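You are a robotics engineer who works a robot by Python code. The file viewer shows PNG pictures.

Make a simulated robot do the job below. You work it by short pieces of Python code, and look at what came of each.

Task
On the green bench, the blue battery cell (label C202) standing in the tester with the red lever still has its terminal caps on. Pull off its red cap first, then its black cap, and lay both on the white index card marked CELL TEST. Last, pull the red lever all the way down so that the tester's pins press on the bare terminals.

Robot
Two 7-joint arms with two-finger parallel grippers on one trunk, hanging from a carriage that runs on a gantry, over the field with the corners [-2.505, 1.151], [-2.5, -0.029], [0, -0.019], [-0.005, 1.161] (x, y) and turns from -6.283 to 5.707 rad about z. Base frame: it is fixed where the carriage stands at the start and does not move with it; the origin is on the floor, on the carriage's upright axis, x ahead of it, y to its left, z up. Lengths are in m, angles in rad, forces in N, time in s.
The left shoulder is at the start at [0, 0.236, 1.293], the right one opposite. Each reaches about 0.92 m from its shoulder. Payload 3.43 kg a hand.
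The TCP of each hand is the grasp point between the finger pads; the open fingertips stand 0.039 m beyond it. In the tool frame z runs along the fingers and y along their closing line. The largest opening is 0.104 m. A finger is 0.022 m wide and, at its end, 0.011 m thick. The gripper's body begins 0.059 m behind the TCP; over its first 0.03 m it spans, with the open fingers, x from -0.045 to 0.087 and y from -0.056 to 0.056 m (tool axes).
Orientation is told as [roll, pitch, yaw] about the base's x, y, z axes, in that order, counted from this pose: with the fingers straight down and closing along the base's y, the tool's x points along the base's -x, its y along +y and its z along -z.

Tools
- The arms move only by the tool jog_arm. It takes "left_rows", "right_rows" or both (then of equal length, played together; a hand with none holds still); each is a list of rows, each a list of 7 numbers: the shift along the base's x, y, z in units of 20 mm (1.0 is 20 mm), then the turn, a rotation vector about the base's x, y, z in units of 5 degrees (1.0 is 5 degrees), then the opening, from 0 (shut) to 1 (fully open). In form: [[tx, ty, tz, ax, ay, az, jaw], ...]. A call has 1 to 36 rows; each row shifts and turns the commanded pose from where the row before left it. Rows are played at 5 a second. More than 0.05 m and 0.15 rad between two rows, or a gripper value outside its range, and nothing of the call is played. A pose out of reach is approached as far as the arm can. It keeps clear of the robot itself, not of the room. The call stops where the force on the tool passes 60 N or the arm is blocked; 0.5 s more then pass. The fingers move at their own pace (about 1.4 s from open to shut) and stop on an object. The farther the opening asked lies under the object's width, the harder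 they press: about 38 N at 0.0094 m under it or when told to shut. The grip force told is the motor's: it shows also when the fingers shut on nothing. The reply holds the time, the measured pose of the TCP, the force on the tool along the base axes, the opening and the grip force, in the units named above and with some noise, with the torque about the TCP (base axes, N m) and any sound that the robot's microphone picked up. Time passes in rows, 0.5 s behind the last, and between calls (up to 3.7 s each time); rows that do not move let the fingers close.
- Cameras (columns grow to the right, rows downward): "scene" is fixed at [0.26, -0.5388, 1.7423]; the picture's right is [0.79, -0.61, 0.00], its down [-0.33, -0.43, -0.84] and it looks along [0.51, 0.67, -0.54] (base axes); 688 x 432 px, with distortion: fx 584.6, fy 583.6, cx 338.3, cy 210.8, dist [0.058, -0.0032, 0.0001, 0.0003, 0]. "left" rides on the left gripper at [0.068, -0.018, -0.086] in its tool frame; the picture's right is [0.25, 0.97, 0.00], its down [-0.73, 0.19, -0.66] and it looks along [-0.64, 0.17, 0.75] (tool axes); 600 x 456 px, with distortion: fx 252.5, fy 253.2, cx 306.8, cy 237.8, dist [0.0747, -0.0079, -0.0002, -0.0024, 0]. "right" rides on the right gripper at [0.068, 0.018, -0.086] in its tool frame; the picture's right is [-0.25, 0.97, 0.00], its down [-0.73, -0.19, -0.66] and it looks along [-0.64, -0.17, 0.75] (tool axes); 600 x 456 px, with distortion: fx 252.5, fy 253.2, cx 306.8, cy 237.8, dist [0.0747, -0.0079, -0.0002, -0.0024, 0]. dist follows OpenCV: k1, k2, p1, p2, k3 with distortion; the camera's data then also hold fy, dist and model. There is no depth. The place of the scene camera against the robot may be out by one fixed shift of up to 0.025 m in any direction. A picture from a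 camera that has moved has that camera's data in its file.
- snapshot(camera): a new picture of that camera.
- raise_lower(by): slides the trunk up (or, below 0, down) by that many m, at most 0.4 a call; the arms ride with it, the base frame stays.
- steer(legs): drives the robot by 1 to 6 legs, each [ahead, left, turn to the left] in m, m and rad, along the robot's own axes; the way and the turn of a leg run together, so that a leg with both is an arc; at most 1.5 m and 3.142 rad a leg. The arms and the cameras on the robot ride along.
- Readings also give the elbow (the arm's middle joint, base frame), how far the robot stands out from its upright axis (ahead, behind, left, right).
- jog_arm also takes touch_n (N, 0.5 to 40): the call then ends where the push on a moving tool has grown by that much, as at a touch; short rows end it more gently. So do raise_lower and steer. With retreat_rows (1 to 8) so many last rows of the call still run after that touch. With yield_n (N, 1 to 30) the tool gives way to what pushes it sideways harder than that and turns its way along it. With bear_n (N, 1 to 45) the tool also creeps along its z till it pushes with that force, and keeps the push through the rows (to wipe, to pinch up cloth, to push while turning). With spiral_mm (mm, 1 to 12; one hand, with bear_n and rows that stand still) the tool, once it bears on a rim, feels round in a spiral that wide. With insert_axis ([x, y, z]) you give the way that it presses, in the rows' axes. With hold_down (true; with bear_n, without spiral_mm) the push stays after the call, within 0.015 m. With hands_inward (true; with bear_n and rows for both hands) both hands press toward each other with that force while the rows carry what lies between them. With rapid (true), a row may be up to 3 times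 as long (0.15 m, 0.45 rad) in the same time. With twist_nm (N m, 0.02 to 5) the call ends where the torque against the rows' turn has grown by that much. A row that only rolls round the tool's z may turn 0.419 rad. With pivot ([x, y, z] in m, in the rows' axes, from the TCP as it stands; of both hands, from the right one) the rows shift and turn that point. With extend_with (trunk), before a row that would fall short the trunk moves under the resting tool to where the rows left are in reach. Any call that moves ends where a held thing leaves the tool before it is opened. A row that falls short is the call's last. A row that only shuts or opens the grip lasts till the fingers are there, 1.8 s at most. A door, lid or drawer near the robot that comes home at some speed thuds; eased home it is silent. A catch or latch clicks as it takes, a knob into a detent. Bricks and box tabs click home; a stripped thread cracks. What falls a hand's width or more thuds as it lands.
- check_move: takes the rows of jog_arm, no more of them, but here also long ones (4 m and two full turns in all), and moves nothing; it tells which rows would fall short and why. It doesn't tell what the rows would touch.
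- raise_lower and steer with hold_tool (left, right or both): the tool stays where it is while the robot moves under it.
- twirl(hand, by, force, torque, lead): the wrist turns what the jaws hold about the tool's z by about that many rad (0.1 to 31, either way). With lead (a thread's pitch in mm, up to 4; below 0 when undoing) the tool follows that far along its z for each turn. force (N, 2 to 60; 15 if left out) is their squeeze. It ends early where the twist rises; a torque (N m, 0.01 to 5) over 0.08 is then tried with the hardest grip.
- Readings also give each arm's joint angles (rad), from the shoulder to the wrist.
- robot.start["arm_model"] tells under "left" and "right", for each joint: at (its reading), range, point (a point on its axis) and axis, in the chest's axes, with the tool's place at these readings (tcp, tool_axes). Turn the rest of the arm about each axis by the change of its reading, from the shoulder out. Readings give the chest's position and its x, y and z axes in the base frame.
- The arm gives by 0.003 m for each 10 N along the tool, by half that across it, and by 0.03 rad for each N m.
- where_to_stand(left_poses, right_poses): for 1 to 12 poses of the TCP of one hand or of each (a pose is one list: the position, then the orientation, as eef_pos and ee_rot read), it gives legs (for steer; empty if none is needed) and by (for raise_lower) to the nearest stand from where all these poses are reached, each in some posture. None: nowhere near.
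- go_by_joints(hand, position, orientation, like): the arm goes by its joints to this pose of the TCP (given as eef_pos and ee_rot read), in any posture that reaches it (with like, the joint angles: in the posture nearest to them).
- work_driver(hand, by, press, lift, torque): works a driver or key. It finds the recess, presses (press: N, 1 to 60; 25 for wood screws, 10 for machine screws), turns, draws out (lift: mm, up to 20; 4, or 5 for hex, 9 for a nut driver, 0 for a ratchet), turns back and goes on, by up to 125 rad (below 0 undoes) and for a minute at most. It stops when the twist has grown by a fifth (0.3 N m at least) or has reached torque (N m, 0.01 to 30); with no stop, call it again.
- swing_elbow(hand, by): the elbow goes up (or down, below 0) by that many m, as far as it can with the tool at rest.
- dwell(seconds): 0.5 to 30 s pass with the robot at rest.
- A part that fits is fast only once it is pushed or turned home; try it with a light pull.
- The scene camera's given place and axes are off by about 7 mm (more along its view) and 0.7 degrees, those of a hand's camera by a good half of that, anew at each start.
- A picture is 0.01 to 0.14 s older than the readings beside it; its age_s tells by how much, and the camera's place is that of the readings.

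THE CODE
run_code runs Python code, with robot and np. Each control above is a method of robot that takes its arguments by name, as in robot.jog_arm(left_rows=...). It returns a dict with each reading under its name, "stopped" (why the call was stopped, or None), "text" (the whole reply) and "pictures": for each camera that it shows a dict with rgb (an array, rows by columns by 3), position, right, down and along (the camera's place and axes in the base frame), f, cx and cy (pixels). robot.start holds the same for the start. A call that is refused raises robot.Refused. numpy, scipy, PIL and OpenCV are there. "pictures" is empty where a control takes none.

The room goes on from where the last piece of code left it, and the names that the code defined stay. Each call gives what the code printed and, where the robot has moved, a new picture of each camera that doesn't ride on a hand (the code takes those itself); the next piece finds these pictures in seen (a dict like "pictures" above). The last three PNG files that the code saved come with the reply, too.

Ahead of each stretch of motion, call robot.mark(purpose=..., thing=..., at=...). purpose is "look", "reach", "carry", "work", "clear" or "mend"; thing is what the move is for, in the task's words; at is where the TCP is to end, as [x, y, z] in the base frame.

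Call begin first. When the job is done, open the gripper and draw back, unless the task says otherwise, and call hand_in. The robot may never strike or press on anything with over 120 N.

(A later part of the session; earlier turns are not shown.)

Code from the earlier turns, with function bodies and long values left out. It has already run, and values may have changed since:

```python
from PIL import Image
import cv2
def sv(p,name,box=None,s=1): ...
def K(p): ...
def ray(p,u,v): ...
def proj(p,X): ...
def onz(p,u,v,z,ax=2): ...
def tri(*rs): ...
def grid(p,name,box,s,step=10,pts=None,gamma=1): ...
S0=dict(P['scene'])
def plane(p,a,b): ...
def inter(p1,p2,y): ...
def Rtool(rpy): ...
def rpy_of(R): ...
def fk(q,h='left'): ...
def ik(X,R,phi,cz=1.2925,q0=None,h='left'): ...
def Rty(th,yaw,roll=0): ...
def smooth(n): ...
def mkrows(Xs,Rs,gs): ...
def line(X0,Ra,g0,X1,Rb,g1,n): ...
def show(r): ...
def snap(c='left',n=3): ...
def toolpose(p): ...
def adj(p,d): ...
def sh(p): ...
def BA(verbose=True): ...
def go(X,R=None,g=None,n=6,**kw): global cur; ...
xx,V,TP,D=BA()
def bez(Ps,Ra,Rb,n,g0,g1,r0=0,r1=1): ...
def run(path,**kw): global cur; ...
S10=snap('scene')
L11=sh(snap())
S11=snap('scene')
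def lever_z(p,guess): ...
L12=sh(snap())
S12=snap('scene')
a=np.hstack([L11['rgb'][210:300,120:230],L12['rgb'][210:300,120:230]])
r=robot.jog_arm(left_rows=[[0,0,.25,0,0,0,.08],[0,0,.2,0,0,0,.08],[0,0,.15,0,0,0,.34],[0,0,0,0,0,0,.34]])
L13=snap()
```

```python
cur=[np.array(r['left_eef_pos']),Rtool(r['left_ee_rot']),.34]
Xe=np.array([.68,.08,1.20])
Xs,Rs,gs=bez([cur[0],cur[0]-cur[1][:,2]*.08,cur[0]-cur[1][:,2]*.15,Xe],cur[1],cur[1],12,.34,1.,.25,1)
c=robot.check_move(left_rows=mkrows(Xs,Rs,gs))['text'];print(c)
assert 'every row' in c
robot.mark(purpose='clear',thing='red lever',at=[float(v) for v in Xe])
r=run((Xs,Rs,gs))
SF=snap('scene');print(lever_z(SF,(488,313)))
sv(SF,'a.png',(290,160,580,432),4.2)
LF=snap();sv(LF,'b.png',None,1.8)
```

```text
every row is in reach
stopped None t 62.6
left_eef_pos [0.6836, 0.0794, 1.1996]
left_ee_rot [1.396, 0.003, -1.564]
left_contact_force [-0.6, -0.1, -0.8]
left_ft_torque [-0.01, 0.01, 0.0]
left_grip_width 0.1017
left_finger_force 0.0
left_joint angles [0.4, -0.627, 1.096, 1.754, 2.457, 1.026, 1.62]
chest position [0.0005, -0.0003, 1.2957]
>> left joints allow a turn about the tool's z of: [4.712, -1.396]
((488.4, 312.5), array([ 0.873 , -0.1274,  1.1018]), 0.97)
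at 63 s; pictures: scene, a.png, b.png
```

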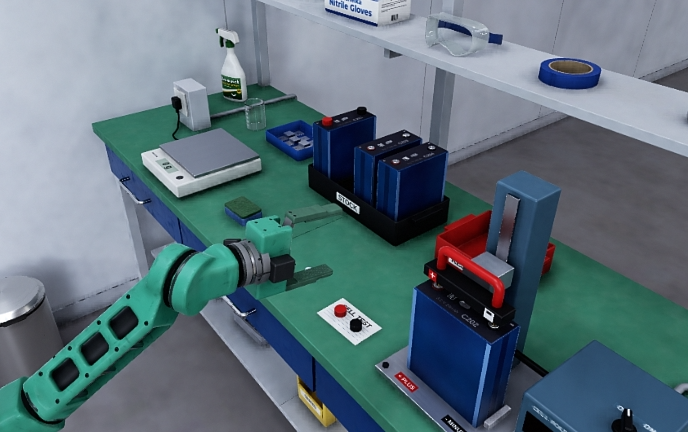

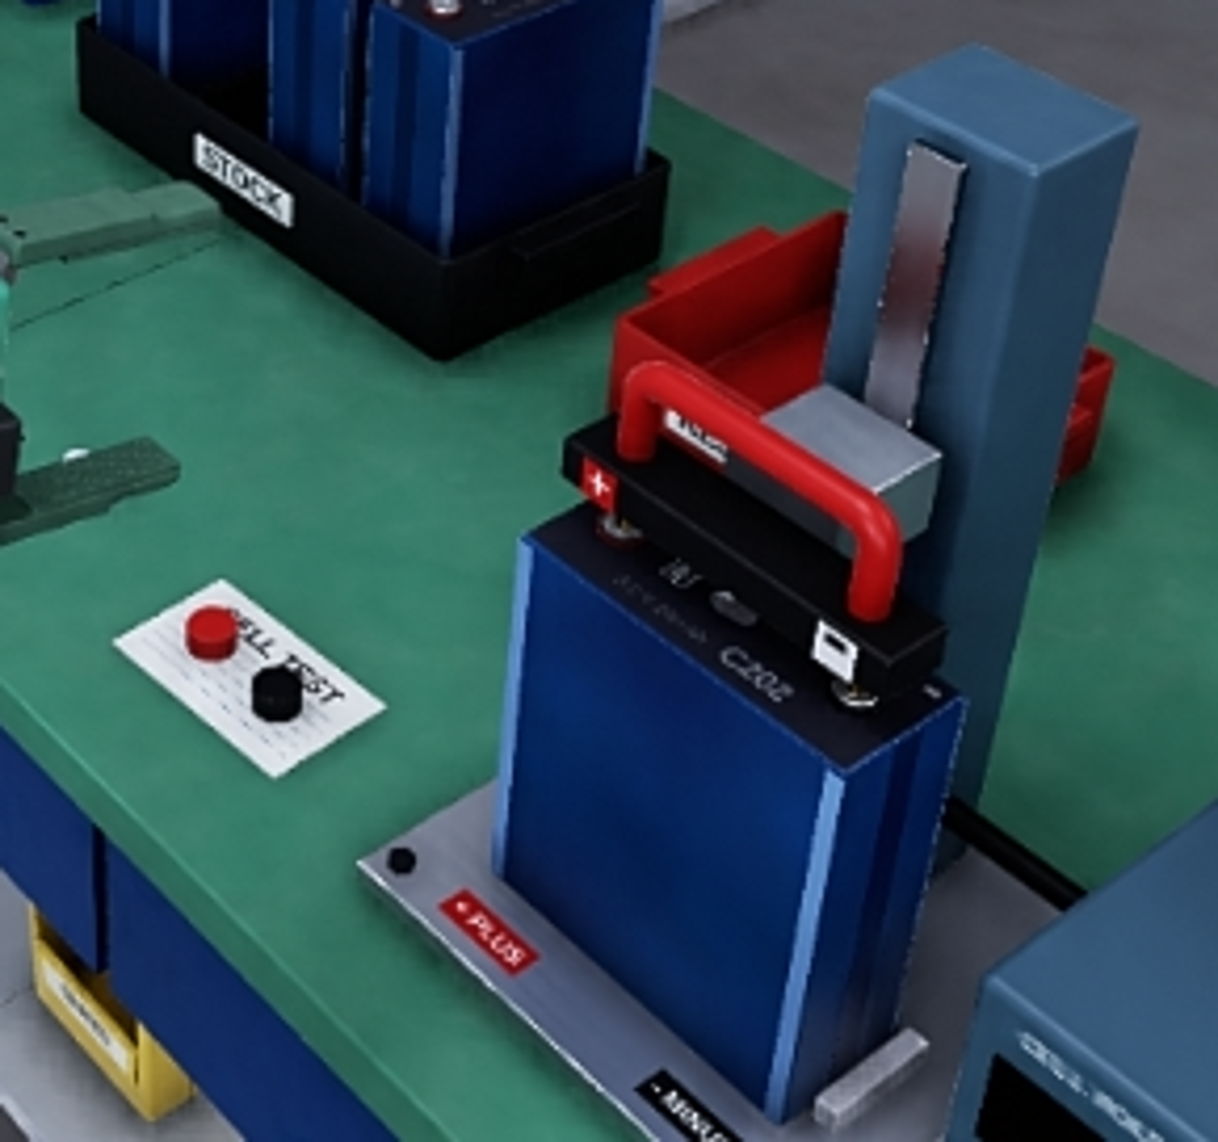

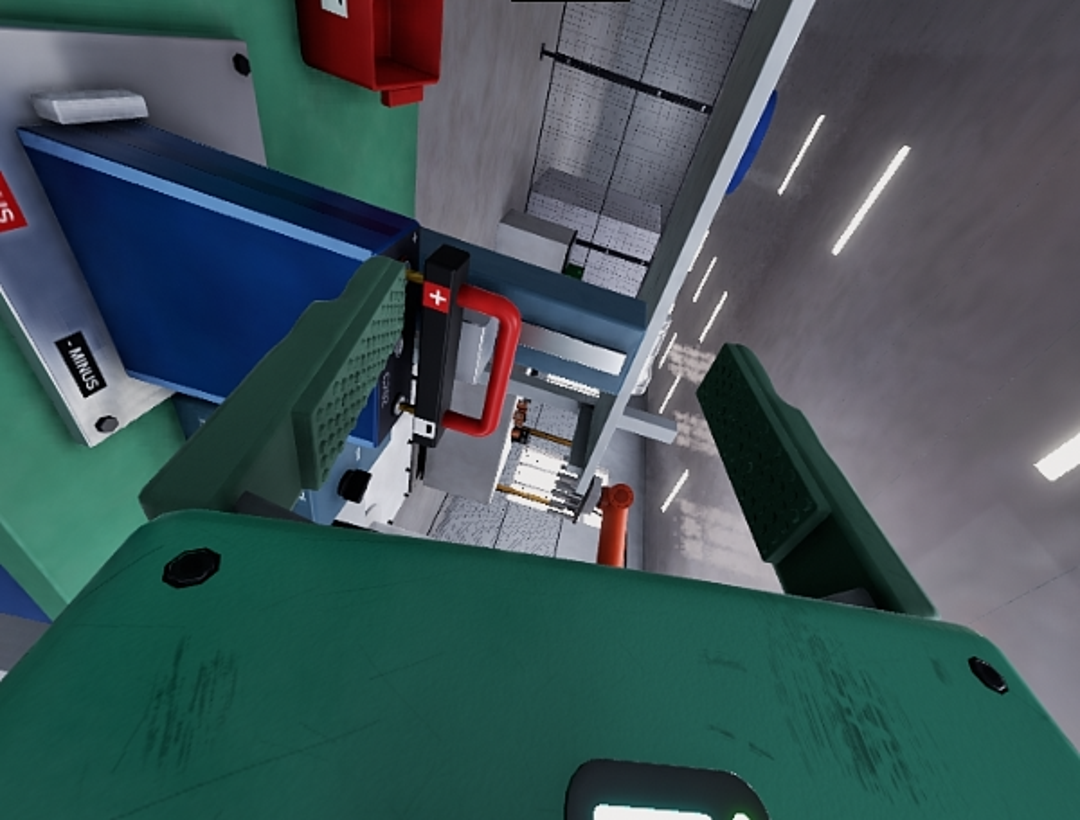

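Request:
hand_in()

```text
Handed in.
```

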